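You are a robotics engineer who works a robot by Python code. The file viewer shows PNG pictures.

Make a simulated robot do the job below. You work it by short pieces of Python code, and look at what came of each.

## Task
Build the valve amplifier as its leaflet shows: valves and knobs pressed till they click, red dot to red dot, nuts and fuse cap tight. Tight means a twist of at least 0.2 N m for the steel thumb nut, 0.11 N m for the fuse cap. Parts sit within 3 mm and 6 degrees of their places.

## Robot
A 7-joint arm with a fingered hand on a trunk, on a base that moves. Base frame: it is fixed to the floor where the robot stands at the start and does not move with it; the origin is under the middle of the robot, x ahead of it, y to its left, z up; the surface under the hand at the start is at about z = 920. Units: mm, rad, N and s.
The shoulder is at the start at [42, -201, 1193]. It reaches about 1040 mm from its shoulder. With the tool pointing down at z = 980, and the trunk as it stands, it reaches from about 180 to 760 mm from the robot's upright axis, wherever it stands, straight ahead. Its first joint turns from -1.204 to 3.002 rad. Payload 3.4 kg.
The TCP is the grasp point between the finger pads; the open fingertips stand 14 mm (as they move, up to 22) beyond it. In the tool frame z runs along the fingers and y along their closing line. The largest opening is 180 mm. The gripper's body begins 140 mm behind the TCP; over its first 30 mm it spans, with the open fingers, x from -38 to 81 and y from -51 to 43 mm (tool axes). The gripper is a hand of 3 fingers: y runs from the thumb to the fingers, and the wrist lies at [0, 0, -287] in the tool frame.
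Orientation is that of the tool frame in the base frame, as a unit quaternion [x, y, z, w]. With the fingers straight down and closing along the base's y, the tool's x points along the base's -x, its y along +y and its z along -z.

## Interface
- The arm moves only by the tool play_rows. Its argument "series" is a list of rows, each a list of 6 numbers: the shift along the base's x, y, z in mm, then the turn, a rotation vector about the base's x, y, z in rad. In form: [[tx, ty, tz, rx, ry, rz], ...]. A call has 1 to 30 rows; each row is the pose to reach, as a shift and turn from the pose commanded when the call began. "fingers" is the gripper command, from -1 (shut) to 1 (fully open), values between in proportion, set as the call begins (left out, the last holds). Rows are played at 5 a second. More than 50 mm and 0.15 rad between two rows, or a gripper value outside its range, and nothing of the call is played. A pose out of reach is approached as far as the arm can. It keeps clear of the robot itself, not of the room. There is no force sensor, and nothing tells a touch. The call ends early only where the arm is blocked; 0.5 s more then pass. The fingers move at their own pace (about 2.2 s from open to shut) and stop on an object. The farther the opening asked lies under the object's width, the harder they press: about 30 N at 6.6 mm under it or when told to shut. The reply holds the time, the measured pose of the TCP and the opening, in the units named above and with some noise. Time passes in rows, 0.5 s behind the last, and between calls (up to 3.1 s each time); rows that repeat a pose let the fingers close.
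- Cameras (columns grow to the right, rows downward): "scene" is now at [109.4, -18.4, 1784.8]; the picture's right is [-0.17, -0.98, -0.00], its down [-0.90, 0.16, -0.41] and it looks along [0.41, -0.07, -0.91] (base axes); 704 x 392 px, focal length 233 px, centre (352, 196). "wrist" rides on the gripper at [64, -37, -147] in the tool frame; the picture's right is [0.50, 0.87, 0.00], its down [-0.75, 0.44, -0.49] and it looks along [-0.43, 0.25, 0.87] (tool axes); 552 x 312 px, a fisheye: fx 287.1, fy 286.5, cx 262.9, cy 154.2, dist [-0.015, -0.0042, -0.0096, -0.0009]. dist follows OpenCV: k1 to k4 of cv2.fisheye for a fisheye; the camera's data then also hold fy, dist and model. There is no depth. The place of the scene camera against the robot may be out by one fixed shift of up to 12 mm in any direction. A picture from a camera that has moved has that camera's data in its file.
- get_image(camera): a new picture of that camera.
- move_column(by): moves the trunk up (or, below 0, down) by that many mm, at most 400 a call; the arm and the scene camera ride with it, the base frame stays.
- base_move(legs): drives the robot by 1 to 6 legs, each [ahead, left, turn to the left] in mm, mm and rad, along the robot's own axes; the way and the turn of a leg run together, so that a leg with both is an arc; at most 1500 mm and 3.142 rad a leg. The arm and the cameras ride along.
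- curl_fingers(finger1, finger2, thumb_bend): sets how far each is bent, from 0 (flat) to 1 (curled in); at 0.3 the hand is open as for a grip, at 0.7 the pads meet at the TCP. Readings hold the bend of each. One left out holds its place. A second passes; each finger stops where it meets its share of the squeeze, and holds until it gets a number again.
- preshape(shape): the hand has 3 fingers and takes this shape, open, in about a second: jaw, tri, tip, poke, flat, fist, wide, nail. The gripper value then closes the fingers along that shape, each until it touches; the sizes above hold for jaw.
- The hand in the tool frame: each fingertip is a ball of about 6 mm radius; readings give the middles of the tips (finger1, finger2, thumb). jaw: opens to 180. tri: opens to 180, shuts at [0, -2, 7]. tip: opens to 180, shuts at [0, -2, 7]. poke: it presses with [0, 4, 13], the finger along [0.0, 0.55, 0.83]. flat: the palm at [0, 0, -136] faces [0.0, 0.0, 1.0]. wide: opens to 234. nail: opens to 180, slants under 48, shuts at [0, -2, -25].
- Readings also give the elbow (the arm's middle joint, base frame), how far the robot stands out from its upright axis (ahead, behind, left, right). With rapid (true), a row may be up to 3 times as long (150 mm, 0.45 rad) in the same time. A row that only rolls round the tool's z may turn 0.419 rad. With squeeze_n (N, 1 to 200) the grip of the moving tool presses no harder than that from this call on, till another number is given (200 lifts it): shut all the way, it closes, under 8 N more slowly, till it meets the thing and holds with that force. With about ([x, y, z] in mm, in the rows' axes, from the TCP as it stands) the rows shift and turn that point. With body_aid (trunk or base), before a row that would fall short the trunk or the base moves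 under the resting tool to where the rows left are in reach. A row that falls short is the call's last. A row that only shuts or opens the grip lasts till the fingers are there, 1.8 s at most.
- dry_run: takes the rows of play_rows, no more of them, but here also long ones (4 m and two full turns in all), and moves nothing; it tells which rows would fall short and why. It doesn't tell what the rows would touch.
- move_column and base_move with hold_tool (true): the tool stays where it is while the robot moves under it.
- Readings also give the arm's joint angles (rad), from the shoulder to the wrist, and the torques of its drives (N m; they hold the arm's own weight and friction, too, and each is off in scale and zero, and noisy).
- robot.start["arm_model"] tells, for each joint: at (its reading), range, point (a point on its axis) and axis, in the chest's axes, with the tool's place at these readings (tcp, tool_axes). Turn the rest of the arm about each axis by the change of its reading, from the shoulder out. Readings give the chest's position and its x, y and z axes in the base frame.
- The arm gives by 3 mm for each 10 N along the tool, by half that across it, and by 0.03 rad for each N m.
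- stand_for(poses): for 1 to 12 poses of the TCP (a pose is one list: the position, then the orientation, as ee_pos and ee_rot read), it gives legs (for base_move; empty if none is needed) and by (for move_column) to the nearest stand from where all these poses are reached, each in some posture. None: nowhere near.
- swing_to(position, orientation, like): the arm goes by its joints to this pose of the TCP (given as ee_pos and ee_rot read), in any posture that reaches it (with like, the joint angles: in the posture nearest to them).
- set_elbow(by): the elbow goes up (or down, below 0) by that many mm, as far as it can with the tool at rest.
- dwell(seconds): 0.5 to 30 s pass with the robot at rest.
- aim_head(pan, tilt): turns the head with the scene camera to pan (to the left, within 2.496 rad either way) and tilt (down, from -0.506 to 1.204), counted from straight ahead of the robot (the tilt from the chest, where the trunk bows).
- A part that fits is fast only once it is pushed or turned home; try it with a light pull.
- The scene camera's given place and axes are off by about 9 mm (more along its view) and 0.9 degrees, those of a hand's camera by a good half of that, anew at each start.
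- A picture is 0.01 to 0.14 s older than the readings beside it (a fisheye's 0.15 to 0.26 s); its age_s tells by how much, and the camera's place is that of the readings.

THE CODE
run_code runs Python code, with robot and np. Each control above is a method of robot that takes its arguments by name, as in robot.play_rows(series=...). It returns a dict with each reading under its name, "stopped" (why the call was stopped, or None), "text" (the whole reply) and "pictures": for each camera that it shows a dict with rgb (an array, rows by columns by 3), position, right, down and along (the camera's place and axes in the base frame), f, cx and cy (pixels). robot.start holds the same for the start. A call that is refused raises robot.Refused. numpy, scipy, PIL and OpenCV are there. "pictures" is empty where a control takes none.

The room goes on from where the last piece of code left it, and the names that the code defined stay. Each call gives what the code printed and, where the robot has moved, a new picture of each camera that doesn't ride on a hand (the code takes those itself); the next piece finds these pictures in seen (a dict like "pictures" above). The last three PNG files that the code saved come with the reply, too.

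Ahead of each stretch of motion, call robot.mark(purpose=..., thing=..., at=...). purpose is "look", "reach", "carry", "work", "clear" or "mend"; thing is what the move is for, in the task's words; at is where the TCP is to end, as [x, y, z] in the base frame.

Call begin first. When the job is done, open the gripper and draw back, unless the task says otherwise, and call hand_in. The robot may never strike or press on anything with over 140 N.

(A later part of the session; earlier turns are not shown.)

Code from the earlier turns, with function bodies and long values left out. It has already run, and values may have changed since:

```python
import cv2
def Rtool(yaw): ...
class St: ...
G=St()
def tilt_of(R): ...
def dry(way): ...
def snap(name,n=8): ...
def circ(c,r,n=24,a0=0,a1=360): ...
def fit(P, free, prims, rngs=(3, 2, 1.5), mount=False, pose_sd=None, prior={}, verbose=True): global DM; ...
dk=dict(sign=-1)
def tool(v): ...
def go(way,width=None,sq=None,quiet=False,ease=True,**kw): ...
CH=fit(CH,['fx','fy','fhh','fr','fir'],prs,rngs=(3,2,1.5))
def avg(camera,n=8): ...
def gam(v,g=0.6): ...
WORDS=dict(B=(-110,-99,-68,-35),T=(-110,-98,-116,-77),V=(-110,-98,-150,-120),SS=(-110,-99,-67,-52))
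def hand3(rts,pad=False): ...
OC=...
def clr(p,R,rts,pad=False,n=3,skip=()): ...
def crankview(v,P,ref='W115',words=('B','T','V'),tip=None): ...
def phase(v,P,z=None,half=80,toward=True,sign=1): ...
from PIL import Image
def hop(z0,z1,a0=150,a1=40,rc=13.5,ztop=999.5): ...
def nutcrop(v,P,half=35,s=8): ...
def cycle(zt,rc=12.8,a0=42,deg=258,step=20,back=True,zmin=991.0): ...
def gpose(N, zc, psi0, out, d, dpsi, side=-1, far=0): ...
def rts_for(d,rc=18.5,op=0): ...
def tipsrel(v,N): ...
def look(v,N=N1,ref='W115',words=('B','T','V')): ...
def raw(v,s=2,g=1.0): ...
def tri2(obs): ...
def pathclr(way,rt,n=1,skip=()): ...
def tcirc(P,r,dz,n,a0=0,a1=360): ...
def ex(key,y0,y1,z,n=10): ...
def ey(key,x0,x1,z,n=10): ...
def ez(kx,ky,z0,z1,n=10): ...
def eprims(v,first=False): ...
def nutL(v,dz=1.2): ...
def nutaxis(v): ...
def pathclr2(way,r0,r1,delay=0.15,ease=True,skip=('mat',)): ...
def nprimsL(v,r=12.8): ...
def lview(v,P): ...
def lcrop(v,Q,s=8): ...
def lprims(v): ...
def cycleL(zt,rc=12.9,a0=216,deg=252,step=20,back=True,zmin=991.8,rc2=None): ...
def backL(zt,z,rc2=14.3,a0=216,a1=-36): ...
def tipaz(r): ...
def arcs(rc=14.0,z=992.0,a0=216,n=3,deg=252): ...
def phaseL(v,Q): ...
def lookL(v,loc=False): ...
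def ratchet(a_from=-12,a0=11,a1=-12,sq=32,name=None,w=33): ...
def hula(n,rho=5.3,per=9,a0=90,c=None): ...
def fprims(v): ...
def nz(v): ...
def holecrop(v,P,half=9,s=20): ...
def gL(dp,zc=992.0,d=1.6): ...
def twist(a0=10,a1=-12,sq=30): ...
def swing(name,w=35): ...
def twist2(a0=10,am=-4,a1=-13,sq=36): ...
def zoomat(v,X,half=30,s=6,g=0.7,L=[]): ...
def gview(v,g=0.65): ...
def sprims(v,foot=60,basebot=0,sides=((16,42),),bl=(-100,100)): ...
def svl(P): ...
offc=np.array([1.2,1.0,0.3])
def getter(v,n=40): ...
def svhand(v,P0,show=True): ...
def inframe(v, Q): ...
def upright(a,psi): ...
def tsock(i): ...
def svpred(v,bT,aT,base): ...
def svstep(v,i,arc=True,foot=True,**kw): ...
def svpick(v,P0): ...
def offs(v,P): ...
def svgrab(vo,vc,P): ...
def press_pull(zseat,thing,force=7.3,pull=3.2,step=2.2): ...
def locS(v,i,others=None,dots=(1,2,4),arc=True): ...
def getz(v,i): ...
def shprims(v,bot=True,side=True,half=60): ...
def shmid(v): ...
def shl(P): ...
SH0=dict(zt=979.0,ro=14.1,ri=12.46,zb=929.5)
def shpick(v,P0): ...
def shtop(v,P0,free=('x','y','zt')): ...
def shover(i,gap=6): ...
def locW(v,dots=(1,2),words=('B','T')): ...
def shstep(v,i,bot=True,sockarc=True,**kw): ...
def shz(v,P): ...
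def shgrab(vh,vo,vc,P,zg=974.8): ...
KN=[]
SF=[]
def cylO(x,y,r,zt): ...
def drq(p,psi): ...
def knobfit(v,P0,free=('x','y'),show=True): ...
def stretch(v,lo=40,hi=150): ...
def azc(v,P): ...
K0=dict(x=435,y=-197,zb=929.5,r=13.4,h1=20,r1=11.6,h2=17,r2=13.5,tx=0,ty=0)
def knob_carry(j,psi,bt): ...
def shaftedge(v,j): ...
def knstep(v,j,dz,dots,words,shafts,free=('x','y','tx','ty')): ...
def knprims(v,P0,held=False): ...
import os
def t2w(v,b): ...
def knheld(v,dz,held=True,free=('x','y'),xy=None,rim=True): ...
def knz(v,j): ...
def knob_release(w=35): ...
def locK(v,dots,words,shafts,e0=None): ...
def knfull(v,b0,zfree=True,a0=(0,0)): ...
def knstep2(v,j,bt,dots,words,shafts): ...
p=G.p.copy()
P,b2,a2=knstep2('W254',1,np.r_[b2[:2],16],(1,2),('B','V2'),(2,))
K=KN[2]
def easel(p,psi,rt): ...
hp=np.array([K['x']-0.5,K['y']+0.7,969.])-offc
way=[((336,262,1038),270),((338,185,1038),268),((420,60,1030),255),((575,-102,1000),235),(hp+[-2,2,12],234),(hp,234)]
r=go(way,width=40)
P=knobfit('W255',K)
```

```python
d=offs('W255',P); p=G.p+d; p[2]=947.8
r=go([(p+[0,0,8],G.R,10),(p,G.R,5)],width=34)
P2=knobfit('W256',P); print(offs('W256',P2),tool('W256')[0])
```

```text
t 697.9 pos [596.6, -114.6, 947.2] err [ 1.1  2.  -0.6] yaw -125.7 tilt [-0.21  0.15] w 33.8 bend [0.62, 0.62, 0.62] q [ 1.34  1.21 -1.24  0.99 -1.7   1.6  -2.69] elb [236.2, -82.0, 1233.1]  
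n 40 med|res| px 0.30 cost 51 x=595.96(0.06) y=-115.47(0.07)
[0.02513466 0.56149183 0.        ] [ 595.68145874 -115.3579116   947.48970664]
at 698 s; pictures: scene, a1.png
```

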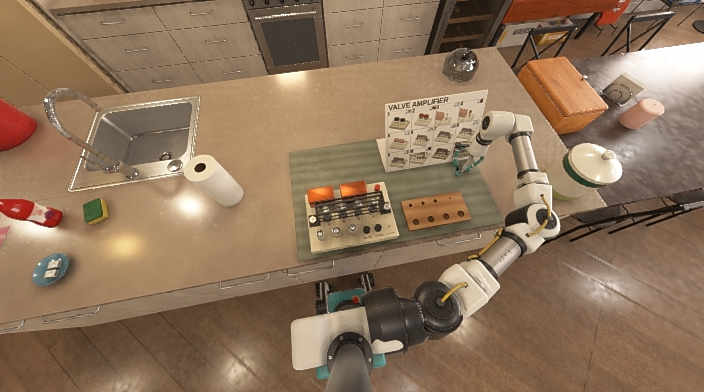

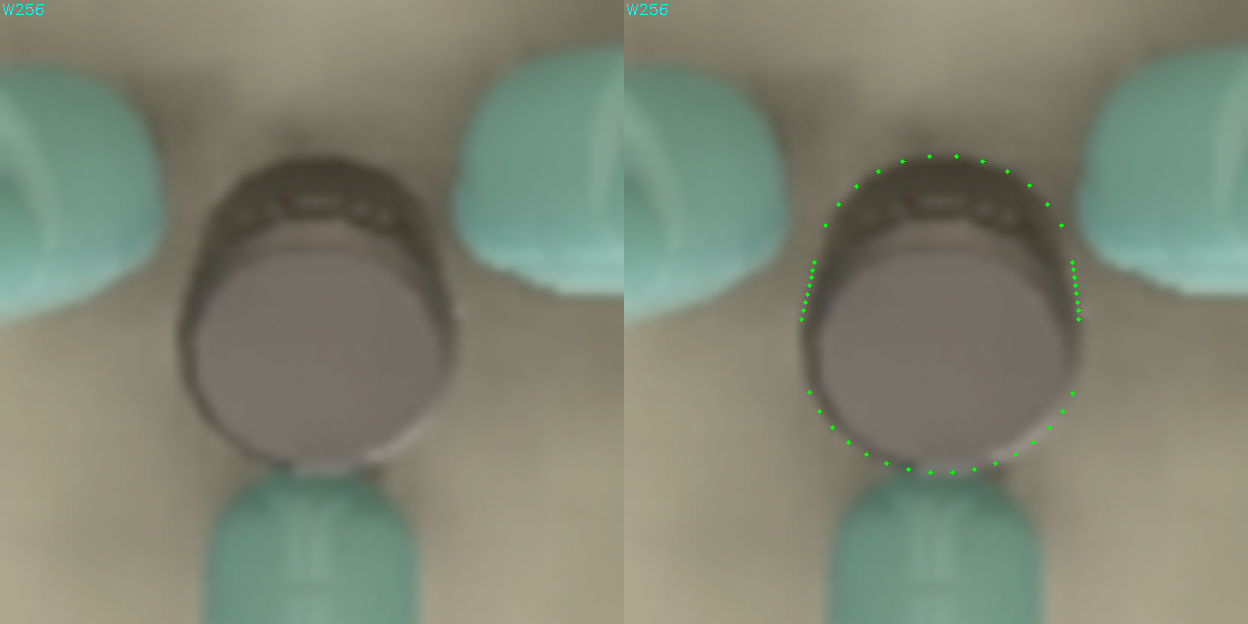

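```python
r=go([(G.p+[0,0.4,0],G.R)],width=6,sq=20); snap('W257')
P,b,a,im=knfull('W257',(-0.8,0,17)); Image.fromarray(im).save('a1.png')
for psi in (262,265,268,271,275):
    print(psi,[clr(np.array([SF[2]['x']+1,SF[2]['y'],995.]),Rtool(psi),(rt,)*3,n=3,skip=('mat','chassis','shaft2')) for rt in (19,23.5)])
```

```text
t 699.5 pos [596.3, -114.8, 948.6] err [0.8 1.4 0.8] yaw -125.7 tilt [-0.16  0.31] w 25.4 bend [0.65, 0.66, 0.64] q [ 1.35  1.21 -1.24  0.98 -1.7   1.6  -2.69] elb [237.2, -80.0, 1229.7]  
n 116 med|res| px 0.19 cost 64 x=595.38(0.14) y=-114.26(0.12) tx=0.90(0.18) ty=-0.06(0.08) zb=932.78(0.29)
W257 in tool: bottom [ 0.47  0.41 14.78] axis [1.5 1.9]
262 [[('cage', 2.4), ('kn1', 11.7), ('shaft1', 22.5)], [('cage', 1.1), ('kn1', 11.6), ('shaft1', 21.9)]]
265 [[('cage', 4.7), ('kn1', 10.1), ('shaft1', 21.0)], [('cage', 3.4), ('kn1', 9.9), ('shaft1', 20.3)]]
268 [[('cage', 7.1), ('kn1', 8.6), ('shaft1', 19.4)], [('cage', 5.9), ('kn1', 8.2), ('shaft1', 18.7)]]
271 [[('kn1', 7.1), ('cage', 9.6), ('shaft1', 18.0)], [('kn1', 6.4), ('cage', 8.5), ('shaft1', 17.1)]]
275 [[('kn1', 5.1), ('cage', 13.0), ('shaft1', 16.0)], [('kn1', 4.1), ('cage', 12.0), ('shaft1', 14.9)]]
at 700 s; pictures: scene, a1.png
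```

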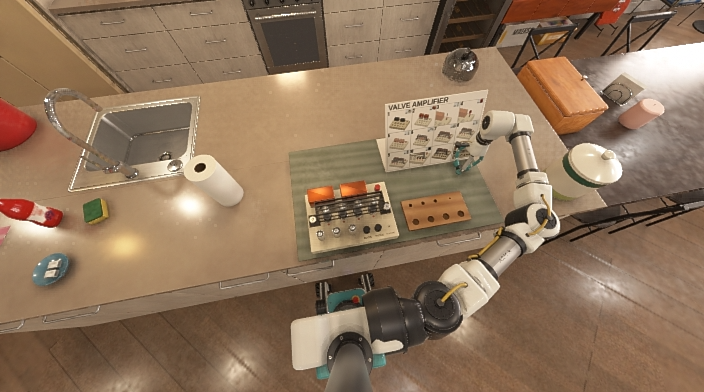

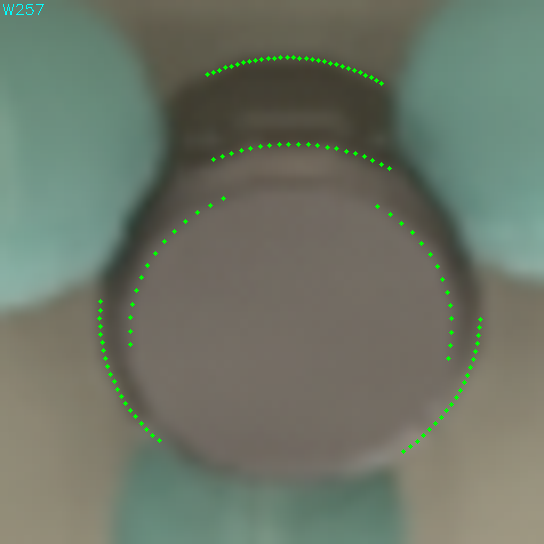

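```python
R,hp=knob_carry(2,269,(-0.5,0.3)); hp=hp+[-0.5,-0.8,-1]; p0=G.p.copy()
way=[(p0+[0,0,14],G.R,14),(p0+[-25,20,50],237),((420,65,1030),258),((343,190,1036),269),(hp+[0,-6,14],269),(hp,269,10)]
pathclr(way,19.5,skip=('mat',)); dry(way)
robot.mark(purpose='carry',thing='knob',at=[SF[2]['x'],SF[2]['y'],995.5])
r=go(way); snap('W258')
Image.fromarray(cv2.resize(gam('W258',0.8),None,fx=2.5,fy=2.5,interpolation=cv2.INTER_CUBIC)).save('a3.png')
```

```text
18 [('chassis', 304.6), ('chassis', 301.8), ('chassis', 301.0), ('cage', 274.9), ('cage', 237.1), ('cage', 203.6), ('cage', 174.4), ('cage', 148.0), ('chassis', 122.2), ('chassis', 95.1), ('cage', 65.2), ('cage', 38.6), ('cage', 15.2), ('cage', 10.3), ('cage', 10.0), ('cage', 9.8), ('cage', 9.8), ('cage', 9.8)]
18 every row is in reach
fingertips at the last pose, as now bent (base frame): [[354.0, 275.0, 1008.0], [353.0, 245.0, 1009.0], [330.0, 260.0, 1010.0]]
t 703.4 pos [346.2, 260.0, 1016.4] err [2.4 0.9 1.7] yaw -90.8 tilt [-0.16  0.33] w 25.1 bend [0.65, 0.66, 0.65] q [ 1.42  1.18 -1.23  2.32 -1.5   1.74 -1.92] elb [253.0, -74.2, 1241.8]
at 703 s; pictures: scene, a3.png
```

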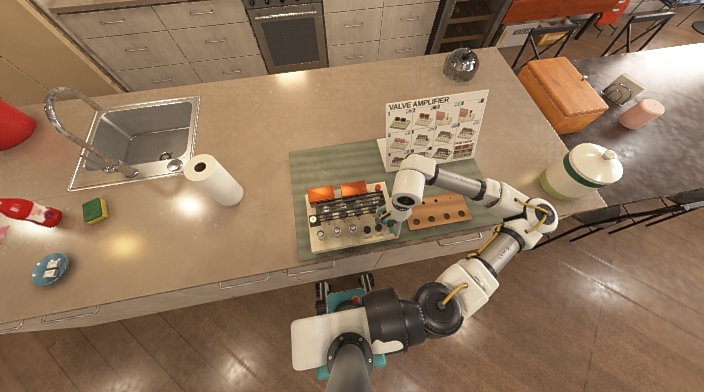

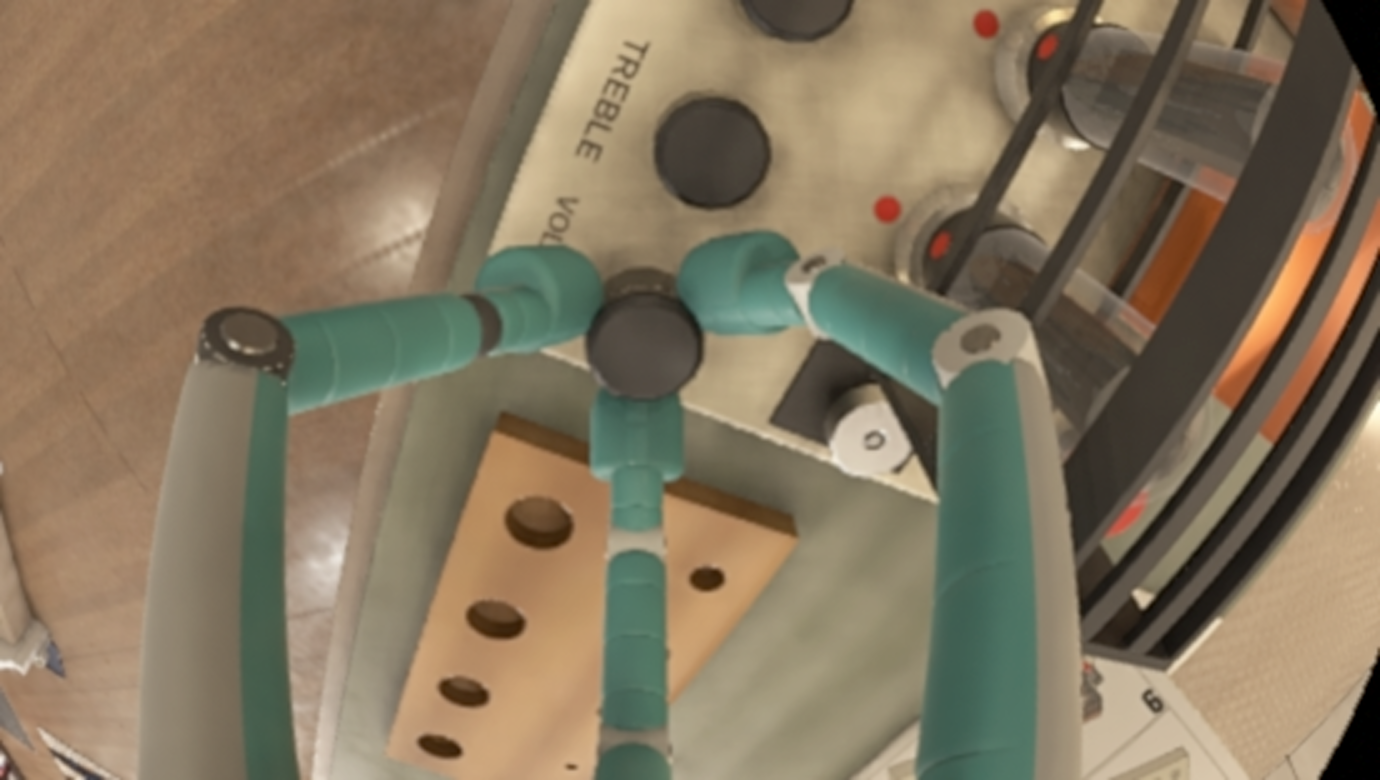

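```python
WORDS['V1']=(-110,-98,-136,-120)
def nbr(v,j):
    P=dict(K0,x=SF[j]['x'],y=SF[j]['y'],zb=CH['z']+0.5); pr=[(gview(v,0.8),lambda P:circ([P['x'],P['y'],P['zb']+P['h2']],P['r2'],40),dict(dk,thr=3,usemask=False))]
    Q=fit(P,['x','y','r2'],pr,rngs=(2,1.5),verbose=False); print('neighbour knob - shaft',np.round([Q['x']-SF[j]['x'],Q['y']-SF[j]['y'],Q['r2']],2))
for ww in (('T',),('T','V1')):
    P,b2,a2=knstep2('W258',2,(0,0,15.5),(1,2),ww,()); nbr('W258',1)
```

```text
ploc W258 [ 1.6022  1.2846  0.3919  0.0011 -0.0005  0.0006] res [-0.03  0.03]
n 112 med|res| px 0.18 cost 107 x=347.59(0.16) y=261.94(0.11) tx=0.67(0.19) ty=0.01(0.13) zb=1000.17(0.31)
W258 in tool: bottom [ 0.58  1.   16.08] axis [0.2 1.8]
bottom-shaft [1.84 1.56] lean deg [1.9 0. ] bottom above chassis 21.4
neighbour knob - shaft [ 0.14  0.05 13.75]
ploc W258 [ 1.5857  1.3023  0.4219  0.001  -0.0005  0.0003] res [-0.    0.06 -0.03 -0.02]
n 112 med|res| px 0.18 cost 107 x=347.56(0.16) y=261.94(0.11) tx=0.67(0.19) ty=0.01(0.13) zb=1000.20(0.31)
W258 in tool: bottom [ 0.58  1.   16.08] axis [0.2 1.8]
bottom-shaft [1.8  1.56] lean deg [1.9 0. ] bottom above chassis 21.4
neighbour knob - shaft [ 0.12  0.05 13.75]
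at 703 s; pictures: a1.png, a2.png
```

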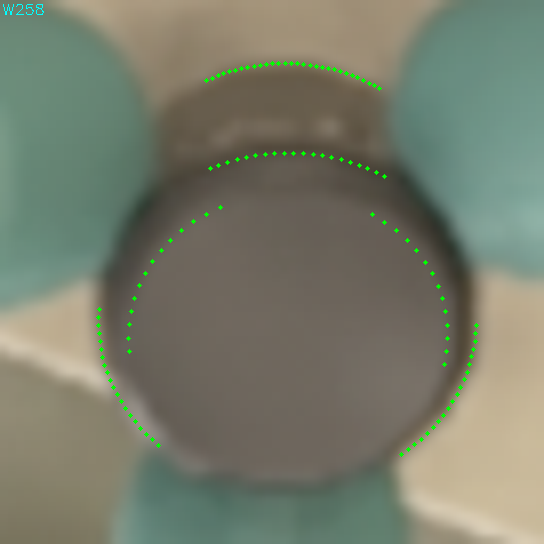

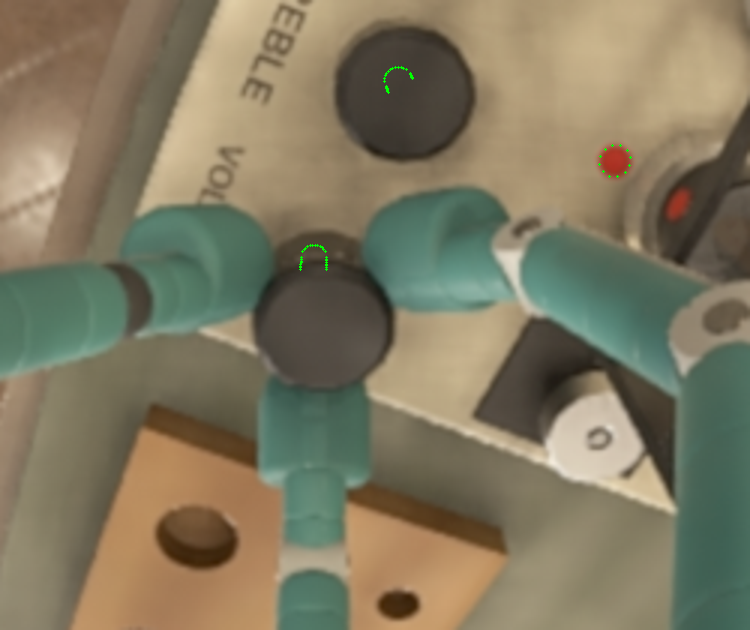

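```python
at_=np.array([0,np.radians(1.2),-1.]); at_/=np.linalg.norm(at_); R=upright(at_,269); print(tilt_of(R))
db=R.apply(b2)-G.R.apply(b2); d=np.array([SF[2]['x']-P['x'],SF[2]['y']+0.35-P['y'],0])-db; d[2]=-5.5; print(d)
r=go([(G.p+d,R,3)]); print(r['joint torques'])
P,b2,a2=knstep2('W259',2,b2,(1,2),('T','V1'),()); nbr('W259',1)
```

```text
[ 1.2  -0.02]
[-2.13943998 -1.20341509 -5.5       ]
t 704.6 pos [344.6, 260.3, 1009.0] err [ 3.   2.4 -0.2] yaw -90.9 tilt [0.73 0.24] w 25.2 bend [0.65, 0.66, 0.65] q [ 1.41  1.19 -1.24  2.34 -1.52  1.73 -1.92] elb [245.7, -74.3, 1241.3]  
[15.76, 1.77, 5.36, -1.64, 0.52, 0.1, 0.12]
ploc W259 [0.9787 1.4777 0.0508 0.0005 0.     0.0021] res [ 0.01  0.06 -0.06 -0.  ]
n 113 med|res| px 0.22 cost 112 x=345.40(0.18) y=260.37(0.13) tx=0.56(0.22) ty=0.03(0.15) zb=994.36(0.30)
W259 in tool: bottom [ 0.66  0.77 15.75] axis [0.4 2.4]
bottom-shaft [-0.35 -0.01] lean deg [1.6 0.1] bottom above chassis 15.6
neighbour knob - shaft [ 0.1   0.02 13.77]
at 705 s; pictures: scene, a1.png, a2.png
```

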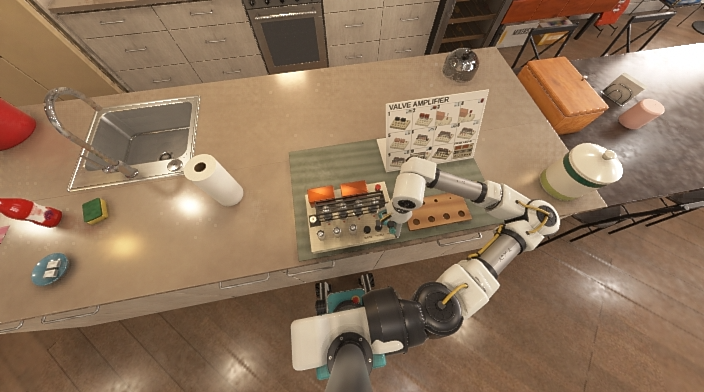

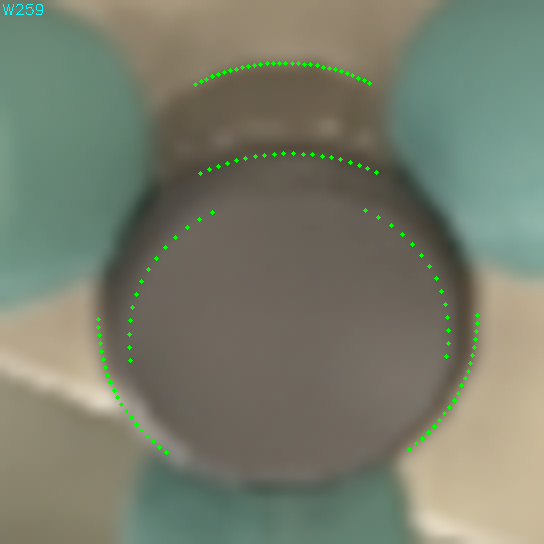

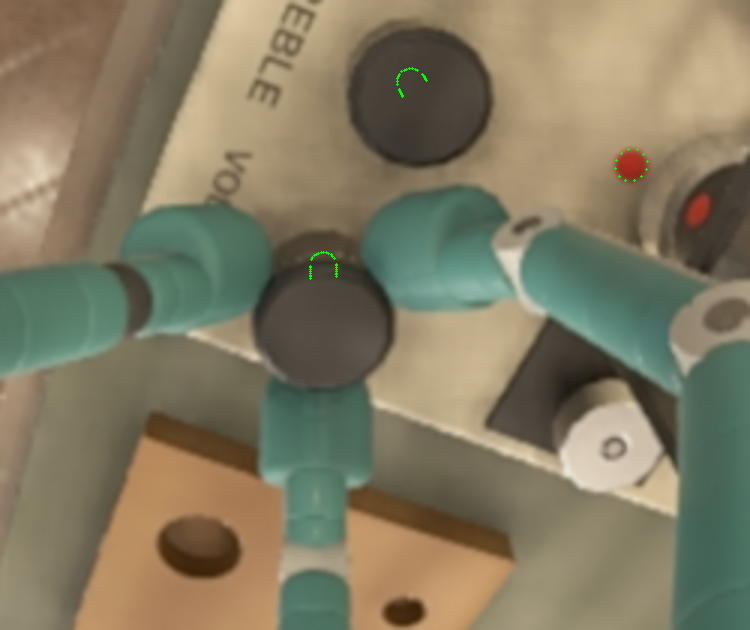

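```python
r=go([(G.p+[0.15,0.4,-1.2],G.R,2),(G.p+[0.15,0.4,-6.8],G.R,1.4)]); print(r['joint torques'])
P,b2,a2=knstep2('W260',2,b2,(1,2),('T','V1'),()); os.remove('a2.png')
```

```text
t 706.9 pos [343.3, 260.3, 1001.9] err [ 1.5  2.  -0.5] yaw -90.9 tilt [0.73 0.24] w 24.8 bend [0.65, 0.66, 0.65] q [ 1.4   1.19 -1.24  2.34 -1.54  1.72 -1.92] elb [247.1, -76.8, 1236.7]  
[15.51, 1.32, 5.08, -0.88, 0.46, 0.22, 0.09]
ploc W260 [ 1.5927  1.5767  1.4306  0.0008 -0.0005  0.0013] res [-0.02  0.02 -0.01  0.01]
n 116 med|res| px 0.21 cost 101 x=344.79(0.16) y=260.82(0.11) tx=0.52(0.19) ty=0.22(0.12) zb=988.81(0.29)
W260 in tool: bottom [ 0.45  0.45 15.18] axis [0.9 2.3]
bottom-shaft [-0.97  0.43] lean deg [1.5 0.6] bottom above chassis 10.0
at 707 s; pictures: scene, a1.png
```

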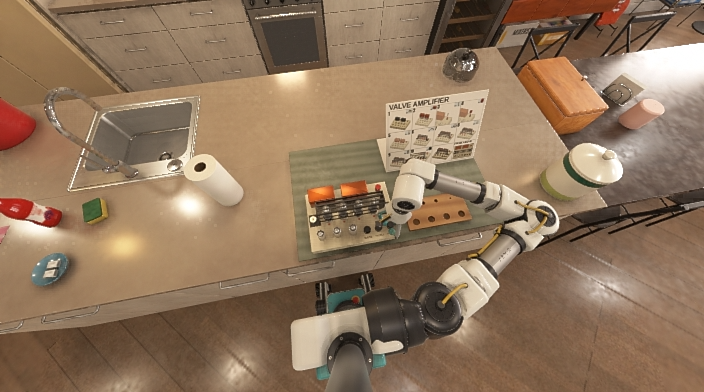

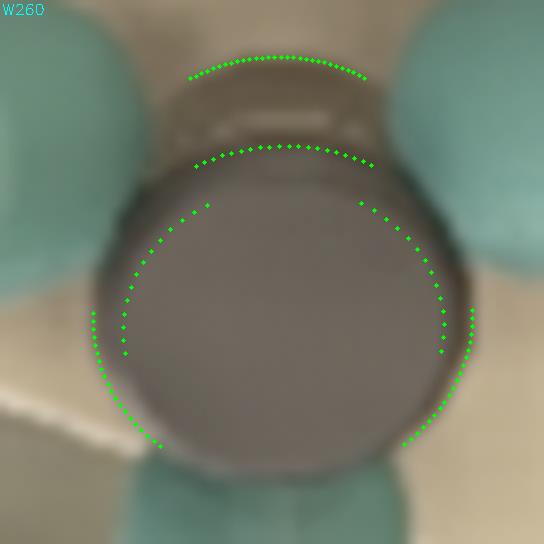

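```python
robot.mark(purpose='work',thing='knob',at=[SF[2]['x'],SF[2]['y'],995.])
p=G.p+[0.45,0,0]; p[2]=987.4; r=go([(p,G.R,2.2)]); print(r['joint torques'])
P,b2,a2=knstep2('W261',2,np.r_[b2[:2],15.3],(1,2),('T',),()); knz('W261',2); print(tool('W261')[0])
```

```text
t 708.7 pos [344.0, 259.7, 994.2] err [1.8 1.4 6.8] yaw -90.8 tilt [0.97 0.16] w 26.9 bend [0.65, 0.66, 0.65] q [ 1.38  1.2  -1.25  2.34 -1.56  1.7  -1.92] elb [242.9, -77.4, 1235.9]  
[8.36, 1.54, 1.44, -0.68, -0.43, 0.12, 0.09]
ploc W261 [ 0.9756  1.6584  0.7054  0.0009 -0.0001  0.0027] res [-0.06  0.05]
n 111 med|res| px 0.22 cost 98 x=345.19(0.17) y=261.35(0.11) tx=0.20(0.19) ty=-0.18(0.13) zb=982.03(0.29)
W261 in tool: bottom [ 0.99  0.6  13.19] axis [-0.2  1.7]
bottom-shaft [-0.56  0.96] lean deg [ 0.6 -0.5] bottom above chassis 3.3
W261 knob bottom above chassis 0.48  side -0.36
[343.1646182  258.39663427 994.5497637 ]
at 709 s; pictures: scene, a1.png, a2.png
```

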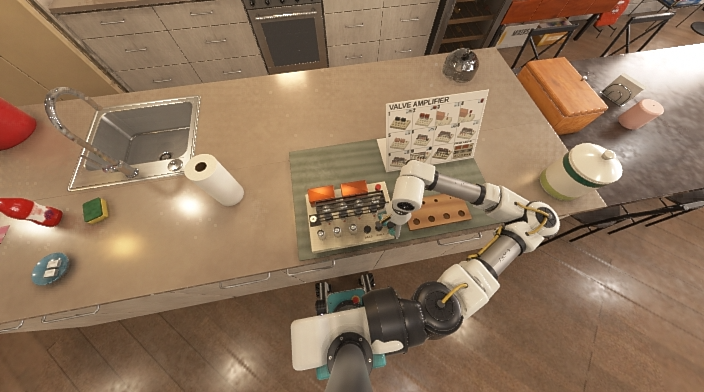

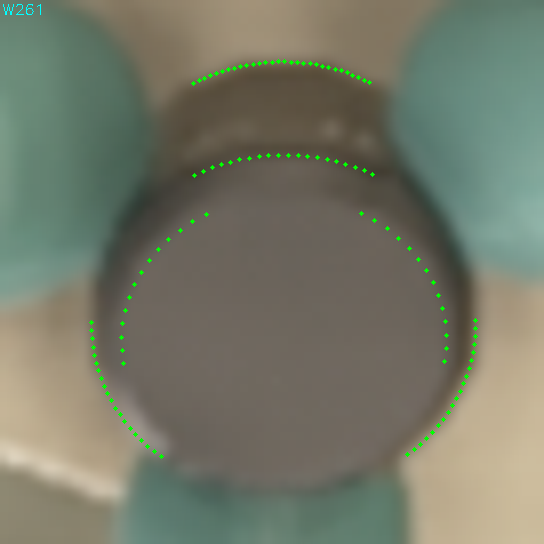

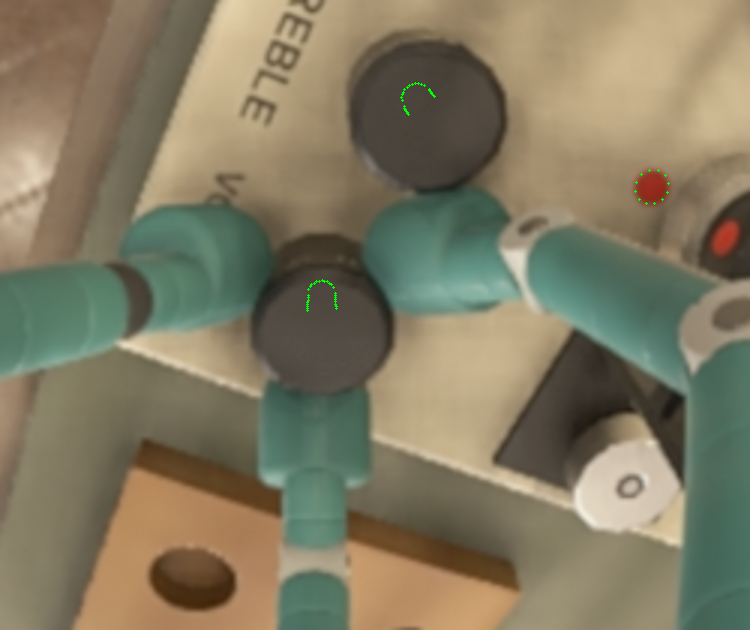

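```python
p=G.p.copy(); p[2]=998.8; r=go([(p,G.R,4)]); print(r['joint torques'])
P,b2,a2=knstep2('W262',2,np.r_[b2[:2],15.3],(1,2),('T',),()); knz('W262',2); print(tool('W262')[0]); os.remove('a1.png')
```

```text
t 709.8 pos [343.0, 259.4, 996.1] err [ 0.8  1.1 -2.7] yaw -91.0 tilt [0.81 0.32] w 26.8 bend [0.65, 0.66, 0.65] q [ 1.38  1.2  -1.24  2.34 -1.56  1.71 -1.92] elb [243.9, -74.9, 1235.5]  
[18.39, 1.14, 6.17, -1.01, 0.52, 0.36, 0.22]
ploc W262 [ 1.9563  0.6628  2.8405  0.0001 -0.0008  0.0022] res [-0.05  0.03]
n 107 med|res| px 0.19 cost 87 x=345.06(0.16) y=261.44(0.11) tx=0.31(0.20) ty=-0.25(0.12) zb=982.62(0.30)
W262 in tool: bottom [ 1.58  0.34 14.26] axis [-0.4  1.7]
bottom-shaft [-0.69  1.05] lean deg [ 0.9 -0.7] bottom above chassis 3.9
W262 knob bottom above chassis 0.62  side -0.40
[342.27719708 259.0283353  994.00399886]
at 710 s; pictures: scene, a2.png
```

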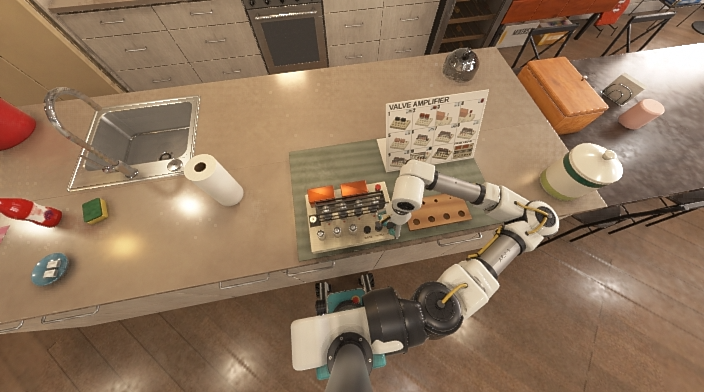

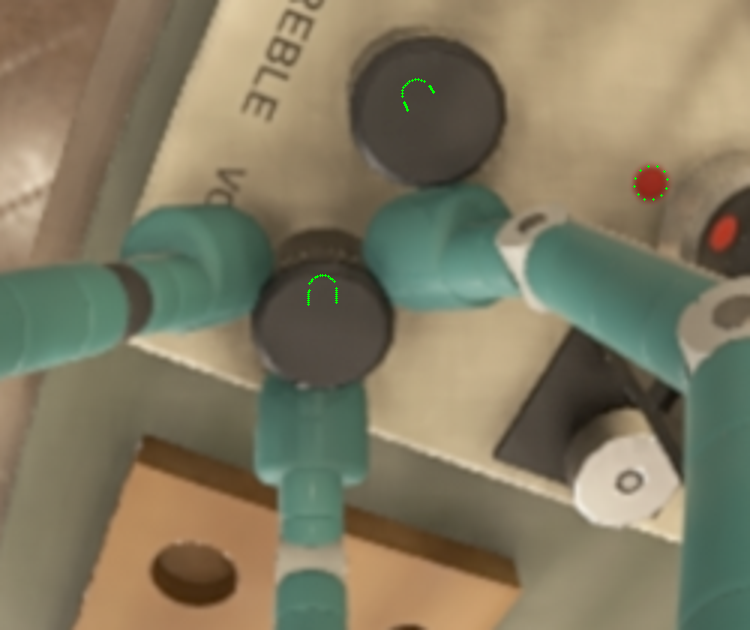

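```python
r=knob_release(w=37); snap('W263')
way=[((335,235,1075),269),((310,200,1150),269)]
pathclr(way,35,skip=('mat',)); dry(way)
robot.mark(purpose='clear',thing='valve amplifier',at=[310.,200.,1150.])
r=go(way,width=60); snap('W264')
Image.fromarray(np.vstack([cv2.resize(gam(v,0.8),None,fx=2.2,fy=2.2,interpolation=cv2.INTER_CUBIC) for v in ('W263','W264')])).save('a1.png')
s=avg('scene',8); Image.fromarray(cv2.resize(s['rgb'][80:270,280:510],None,fx=6,fy=6,interpolation=cv2.INTER_CUBIC)).save('a2.png')
```

```text
t 711.4 pos [343.0, 256.7, 1029.3] err [ 1.8  0.4 -1.2] yaw -91.0 tilt [0.81 0.32] w 36.8 bend [0.62, 0.62, 0.62] q [ 1.43  1.19 -1.2   2.34 -1.48  1.77 -1.91] elb [249.8, -76.2, 1246.4]  
7 [('cage', 17.8), ('cage', 23.4), ('cage', 52.1), ('cage', 81.1), ('cage', 88.2), ('cage', 88.5), ('cage', 88.6)]
7 every row is in reach
fingertips at the last pose, as now bent (base frame): [[324.0, 223.0, 1143.0], [323.0, 180.0, 1143.0], [287.0, 201.0, 1143.0]]
t 713.0 pos [312.9, 201.2, 1150.3] err [2.9 1.2 0.3] yaw -91.0 tilt [-0.32  0.  ] w 60.2 bend [0.57, 0.57, 0.57] q [ 1.62  1.3  -1.02  2.27 -1.18  2.   -2.  ] elb [205.8, -93.0, 1283.9]
at 713 s; pictures: scene, a1.png, a2.png
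```

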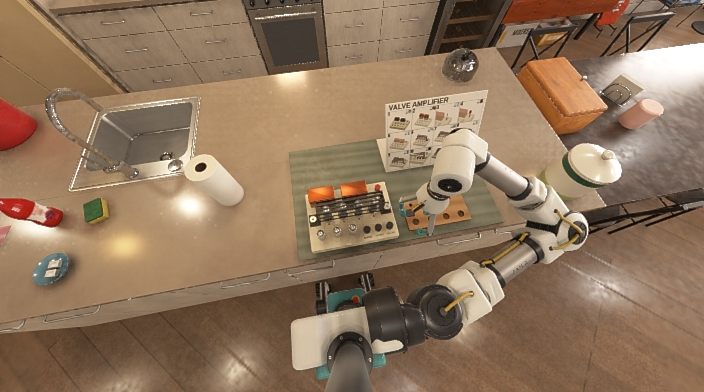

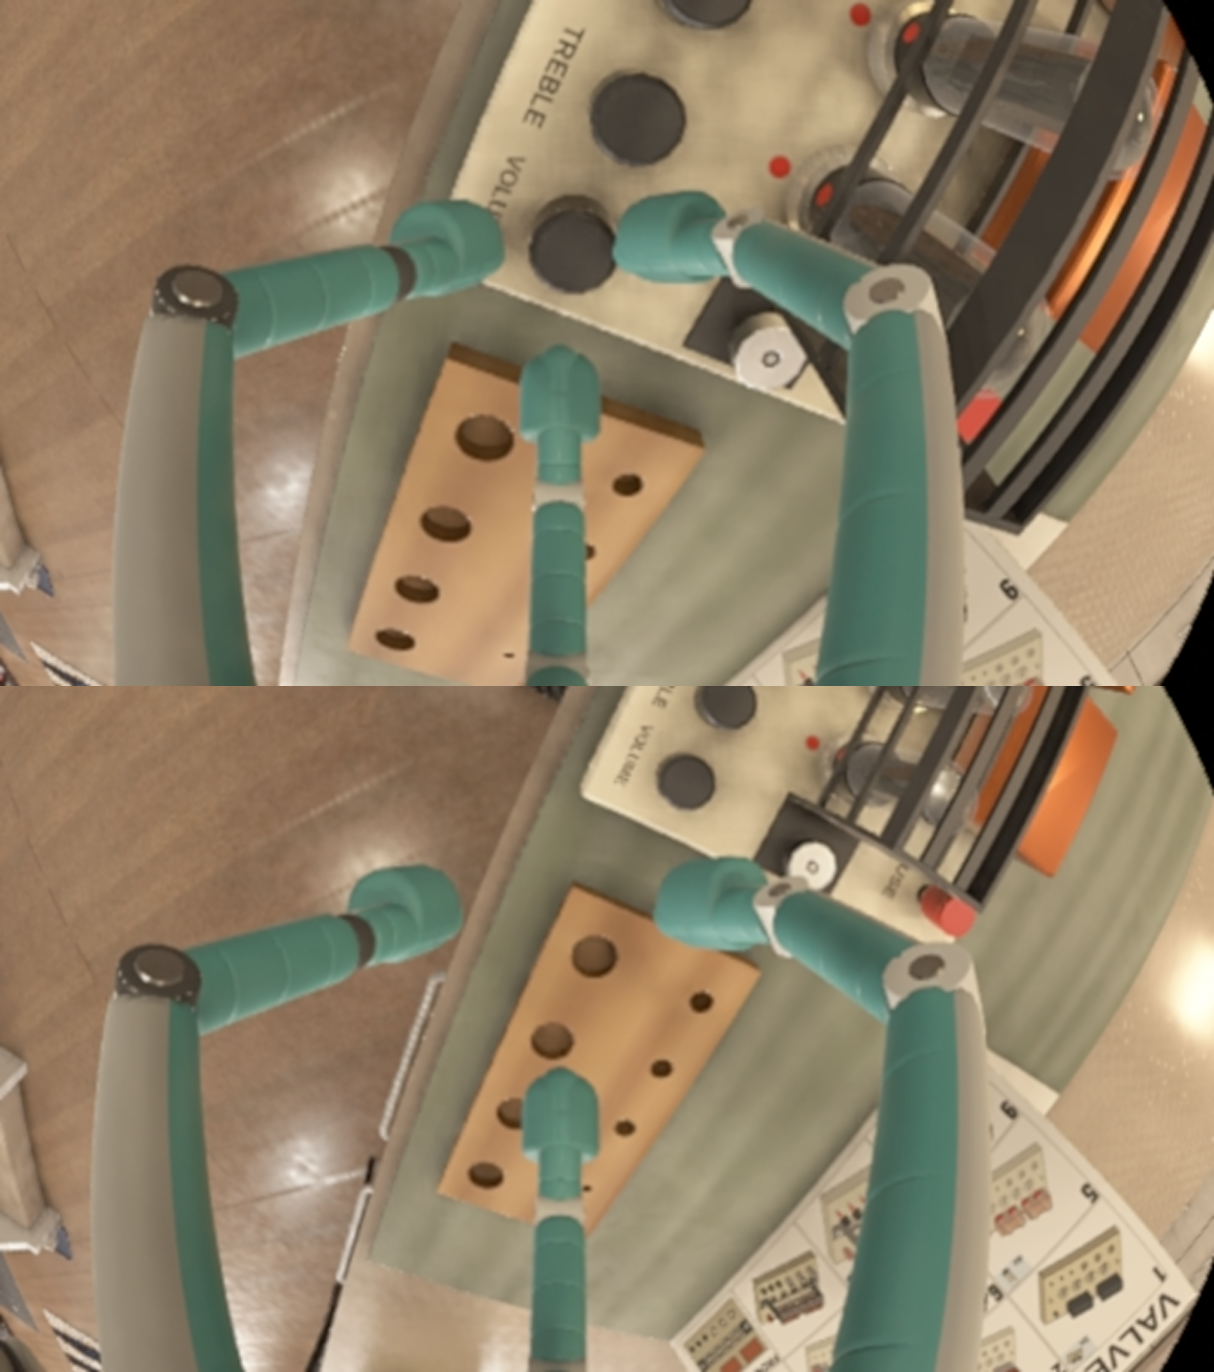

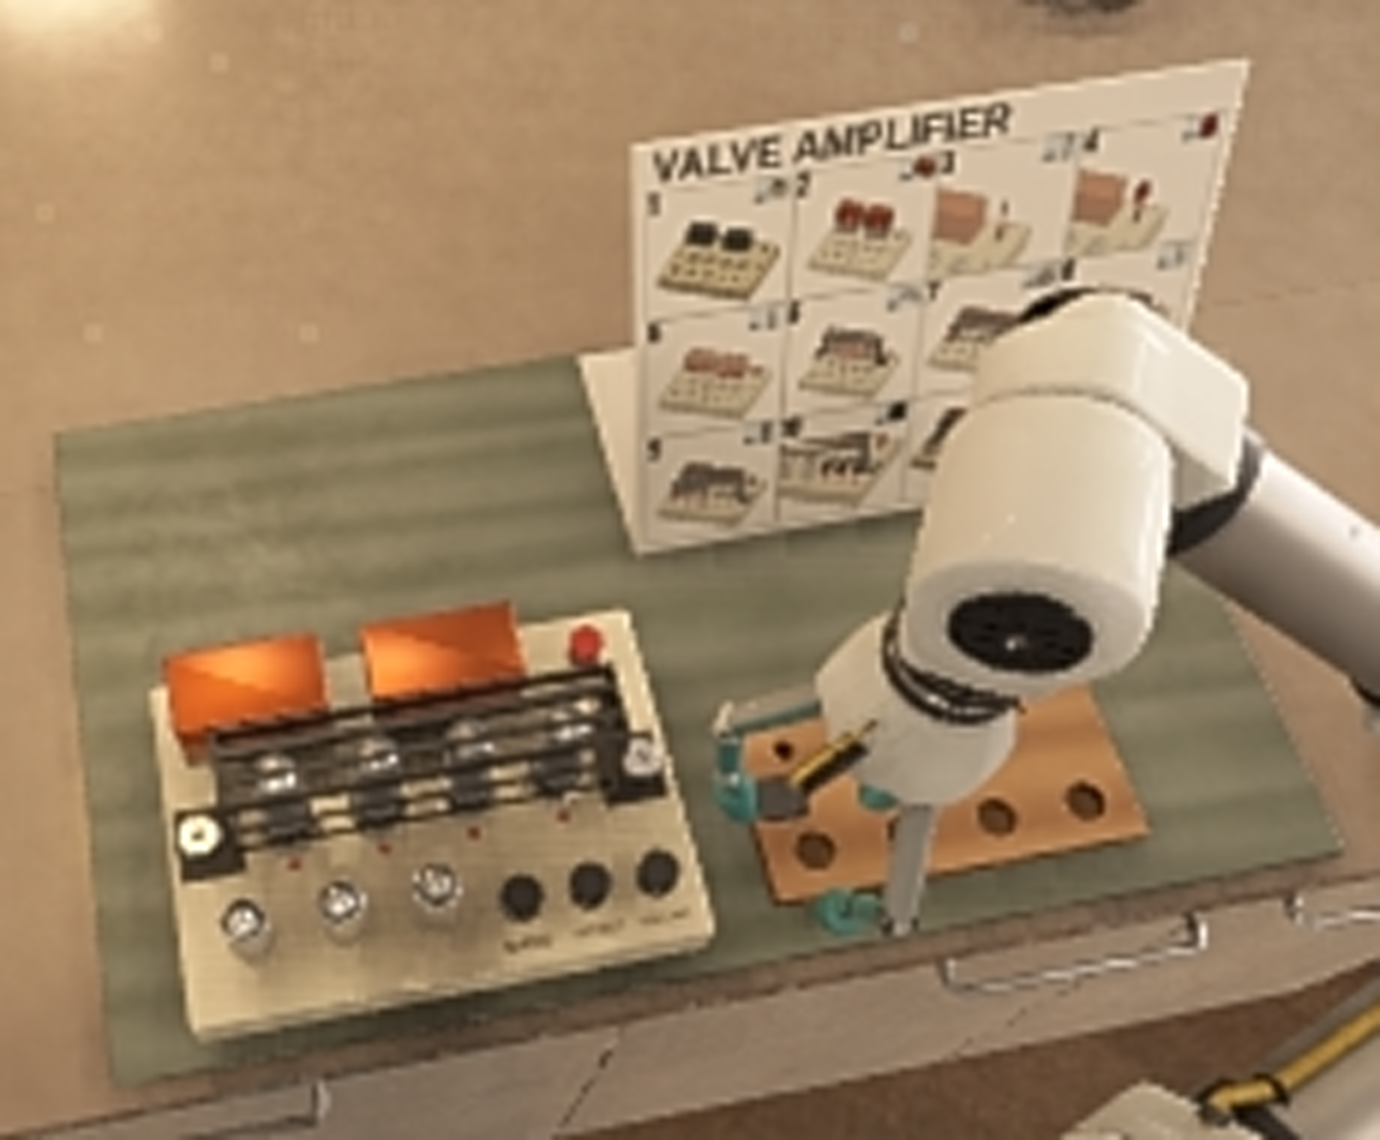

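```python
for v,ds,ws,js in (('W263',(1,2),('T',),(1,2)),('W264',(1,),('V',),(1,2)),('W248',(2,),('B','V2'),(0,)),('W244',(1,3),('V','T2'),(0,))):
    locK(v,ds,ws,())
    for j in js:
        P=dict(K0,x=SF[j]['x'],y=SF[j]['y'],zb=CH['z']+0.5,r2=13.7); pr=[(gview(v,0.8),lambda P:circ([P['x'],P['y'],P['zb']+P['h2']],P['r2'],40),dict(dk,thr=3))]
        Q=fit(P,['x','y','zb'],pr,rngs=(2,1.5),verbose=False,prior=dict(x=.2,y=.2)); print(v,j,np.round([Q['x']-SF[j]['x'],Q['y']-SF[j]['y'],Q['zb']-CH['z']],2))
S=tsock(1); P=shtop('W244',dict(SH0,x=S[0],y=S[1],zt=1031)); print('shield',np.round([P['x']-S[0],P['y']-S[1],P['zt']],1))
Image.fromarray(cv2.resize(gam('W255',0.8),None,fx=2.5,fy=2.5,interpolation=cv2.INTER_CUBIC)).save('a1.png')
Image.fromarray(cv2.resize(robot.start['pictures']['scene']['rgb'],None,fx=2,fy=2,interpolation=cv2.INTER_CUBIC)).save('a2.png')
```

```text
ploc W263 [ 1.4098  1.2494 -0.3648  0.0008 -0.0006  0.0006] res [-0.01  0.01]
W263 1 [-0.06  0.06  1.84]
W263 2 [0.08 0.21 0.94]
ploc W264 [ 2.7433  1.0241  0.636   0.0012 -0.0024  0.0018] res [0.01 0.05]
W264 1 [0.02 0.17 0.99]
W264 2 [-1.4   0.28  4.69]
ploc W248 [ 0.7236  2.4607  1.8888  0.0008 -0.0008  0.0007] res [-0.03 -0.04  0.02  0.02]
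W248 0 [ 0.03 -0.04  0.65]
ploc W244 [ 2.4012  1.4964 -0.8211  0.0006 -0.0008  0.0023] res [ 0.04  0.01 -0.07 -0.02]
W244 0 [0.17 0.05 0.19]
n 69 med|res| px 0.29 cost 37 x=338.69(0.07) y=405.31(0.04) zt=1032.06(0.30)
shield [  -0.2   -0.5 1032.1]
at 713 s; pictures: a1.png, a2.png
```

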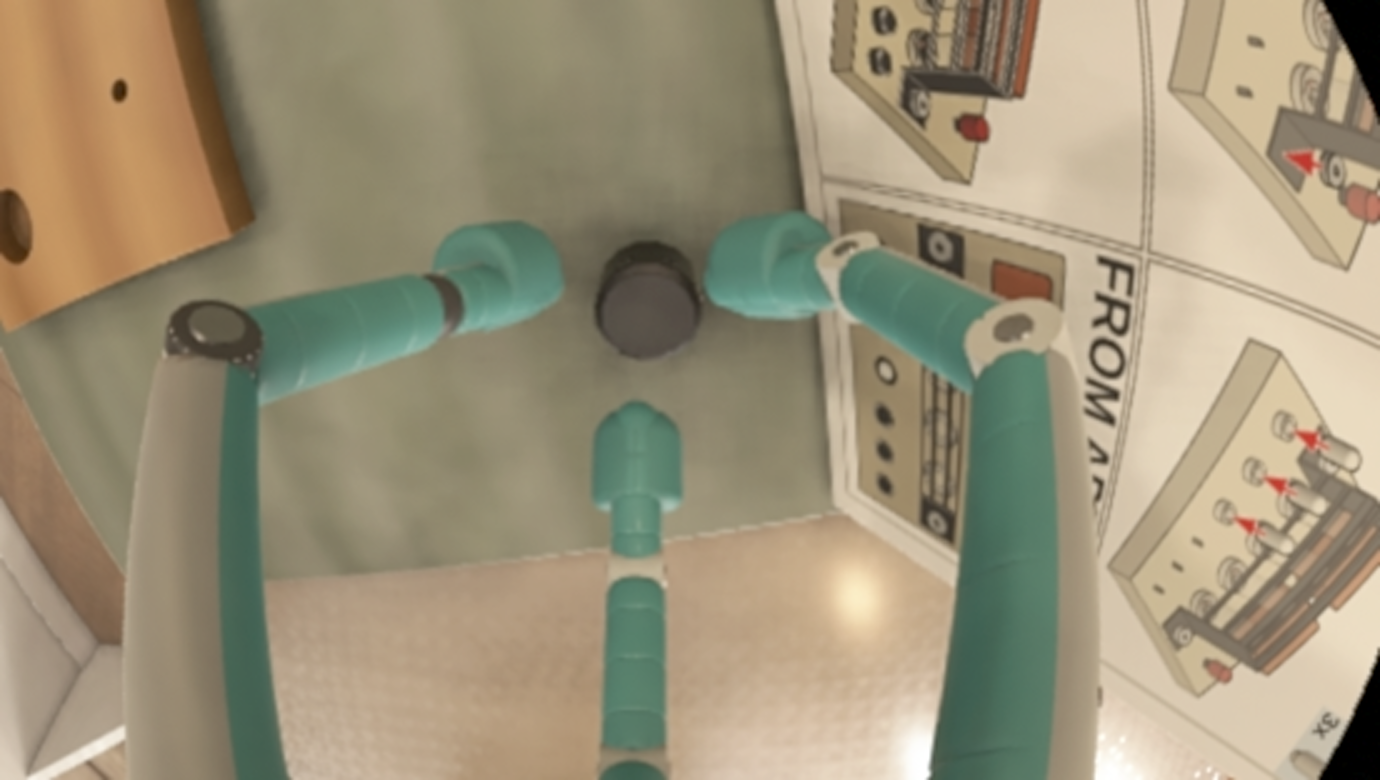

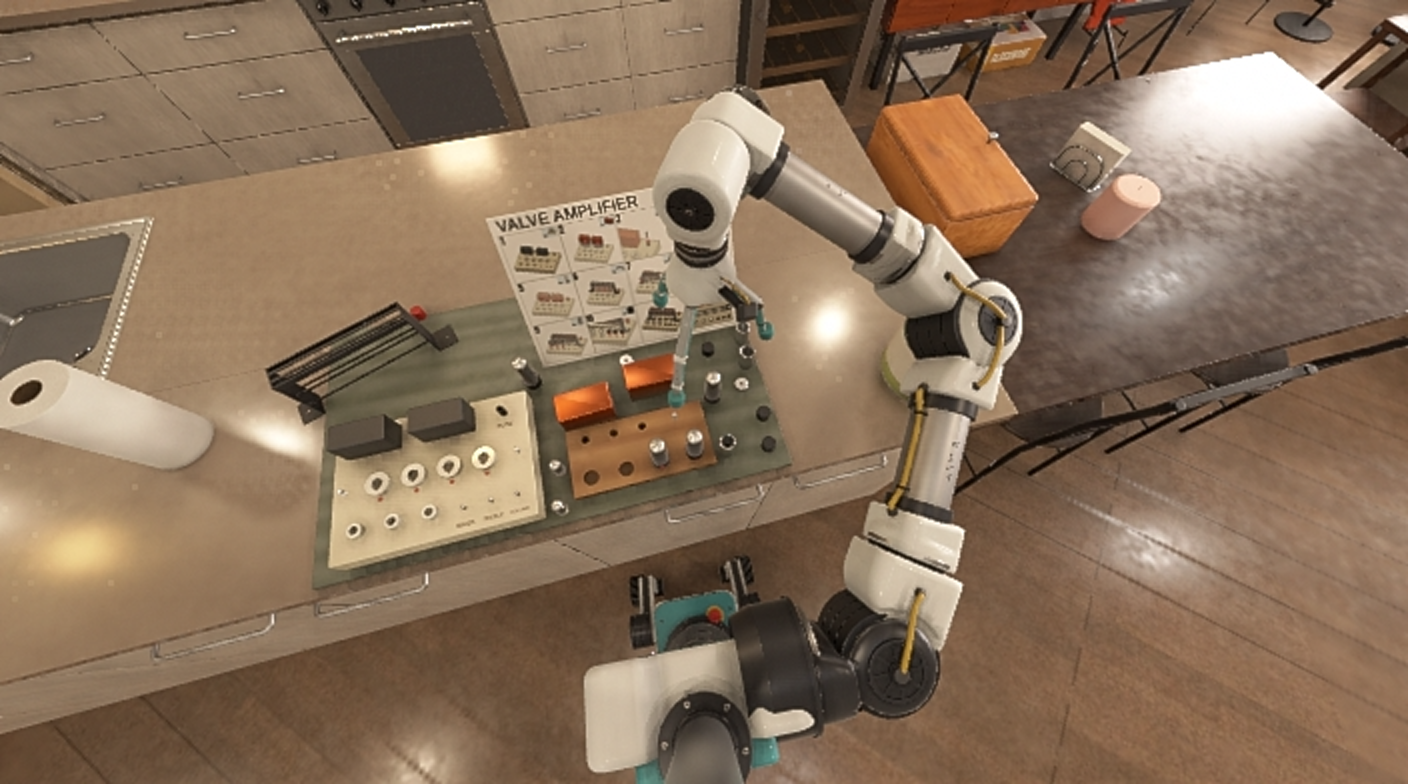

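```python
ims=[]
for v in ('W263','W264'):
    L=[]
    for j in (1,2):
        L+=[circ([SF[j]['x'],SF[j]['y'],CH['z']+0.5+17.4],13.6,24),circ([SF[j]['x'],SF[j]['y'],CH['z']+0.5],13.5,12)]
    X=((SF[1]['x']+SF[2]['x'])/2,(SF[1]['y']+SF[2]['y'])/2,990); h=60 if v=='W263' else 24
    if v=='W264': X=(SF[2]['x'],SF[2]['y'],990)
    ims.append(np.vstack([zoomat(v,X,h,240//h,g=0.7),zoomat(v,X,h,240//h,g=0.7,L=L)]))
Image.fromarray(np.hstack(ims)).save('a1.png')
v='W264'; P=dict(K0,x=SF[2]['x'],y=SF[2]['y'],zb=CH['z']+0.5,r2=13.7); pr=[(gview(v,0.8),lambda P:circ([P['x'],P['y'],P['zb']+P['h2']],P['r2'],40),dict(dk,thr=3,usemask=False))]
Q=fit(P,['zb'],pr,rngs=(2,1.5)); print(Q['zb']-CH['z'])
```

```text
n 39 med|res| px 0.33 cost 49 zb=978.09(0.57)
-0.6817882766209777
at 713 s; pictures: a1.png
```

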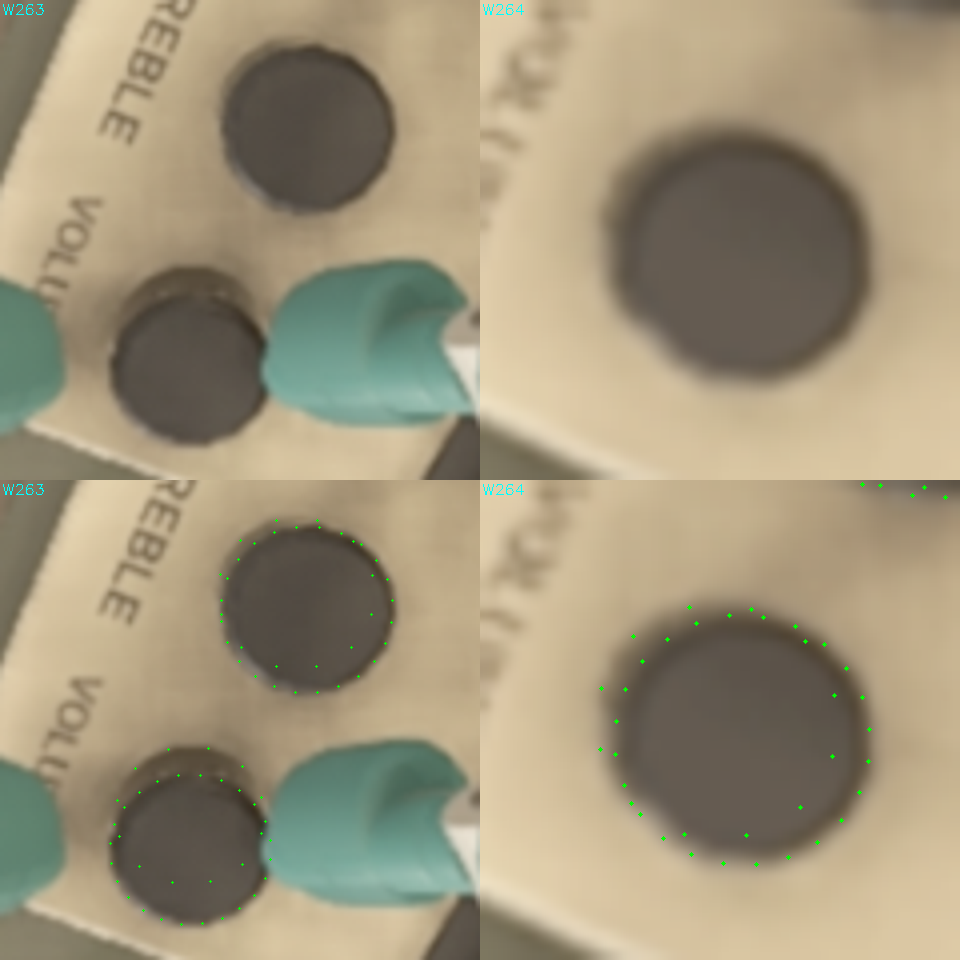

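Request:
hand_in()

```text
Handed in.
```

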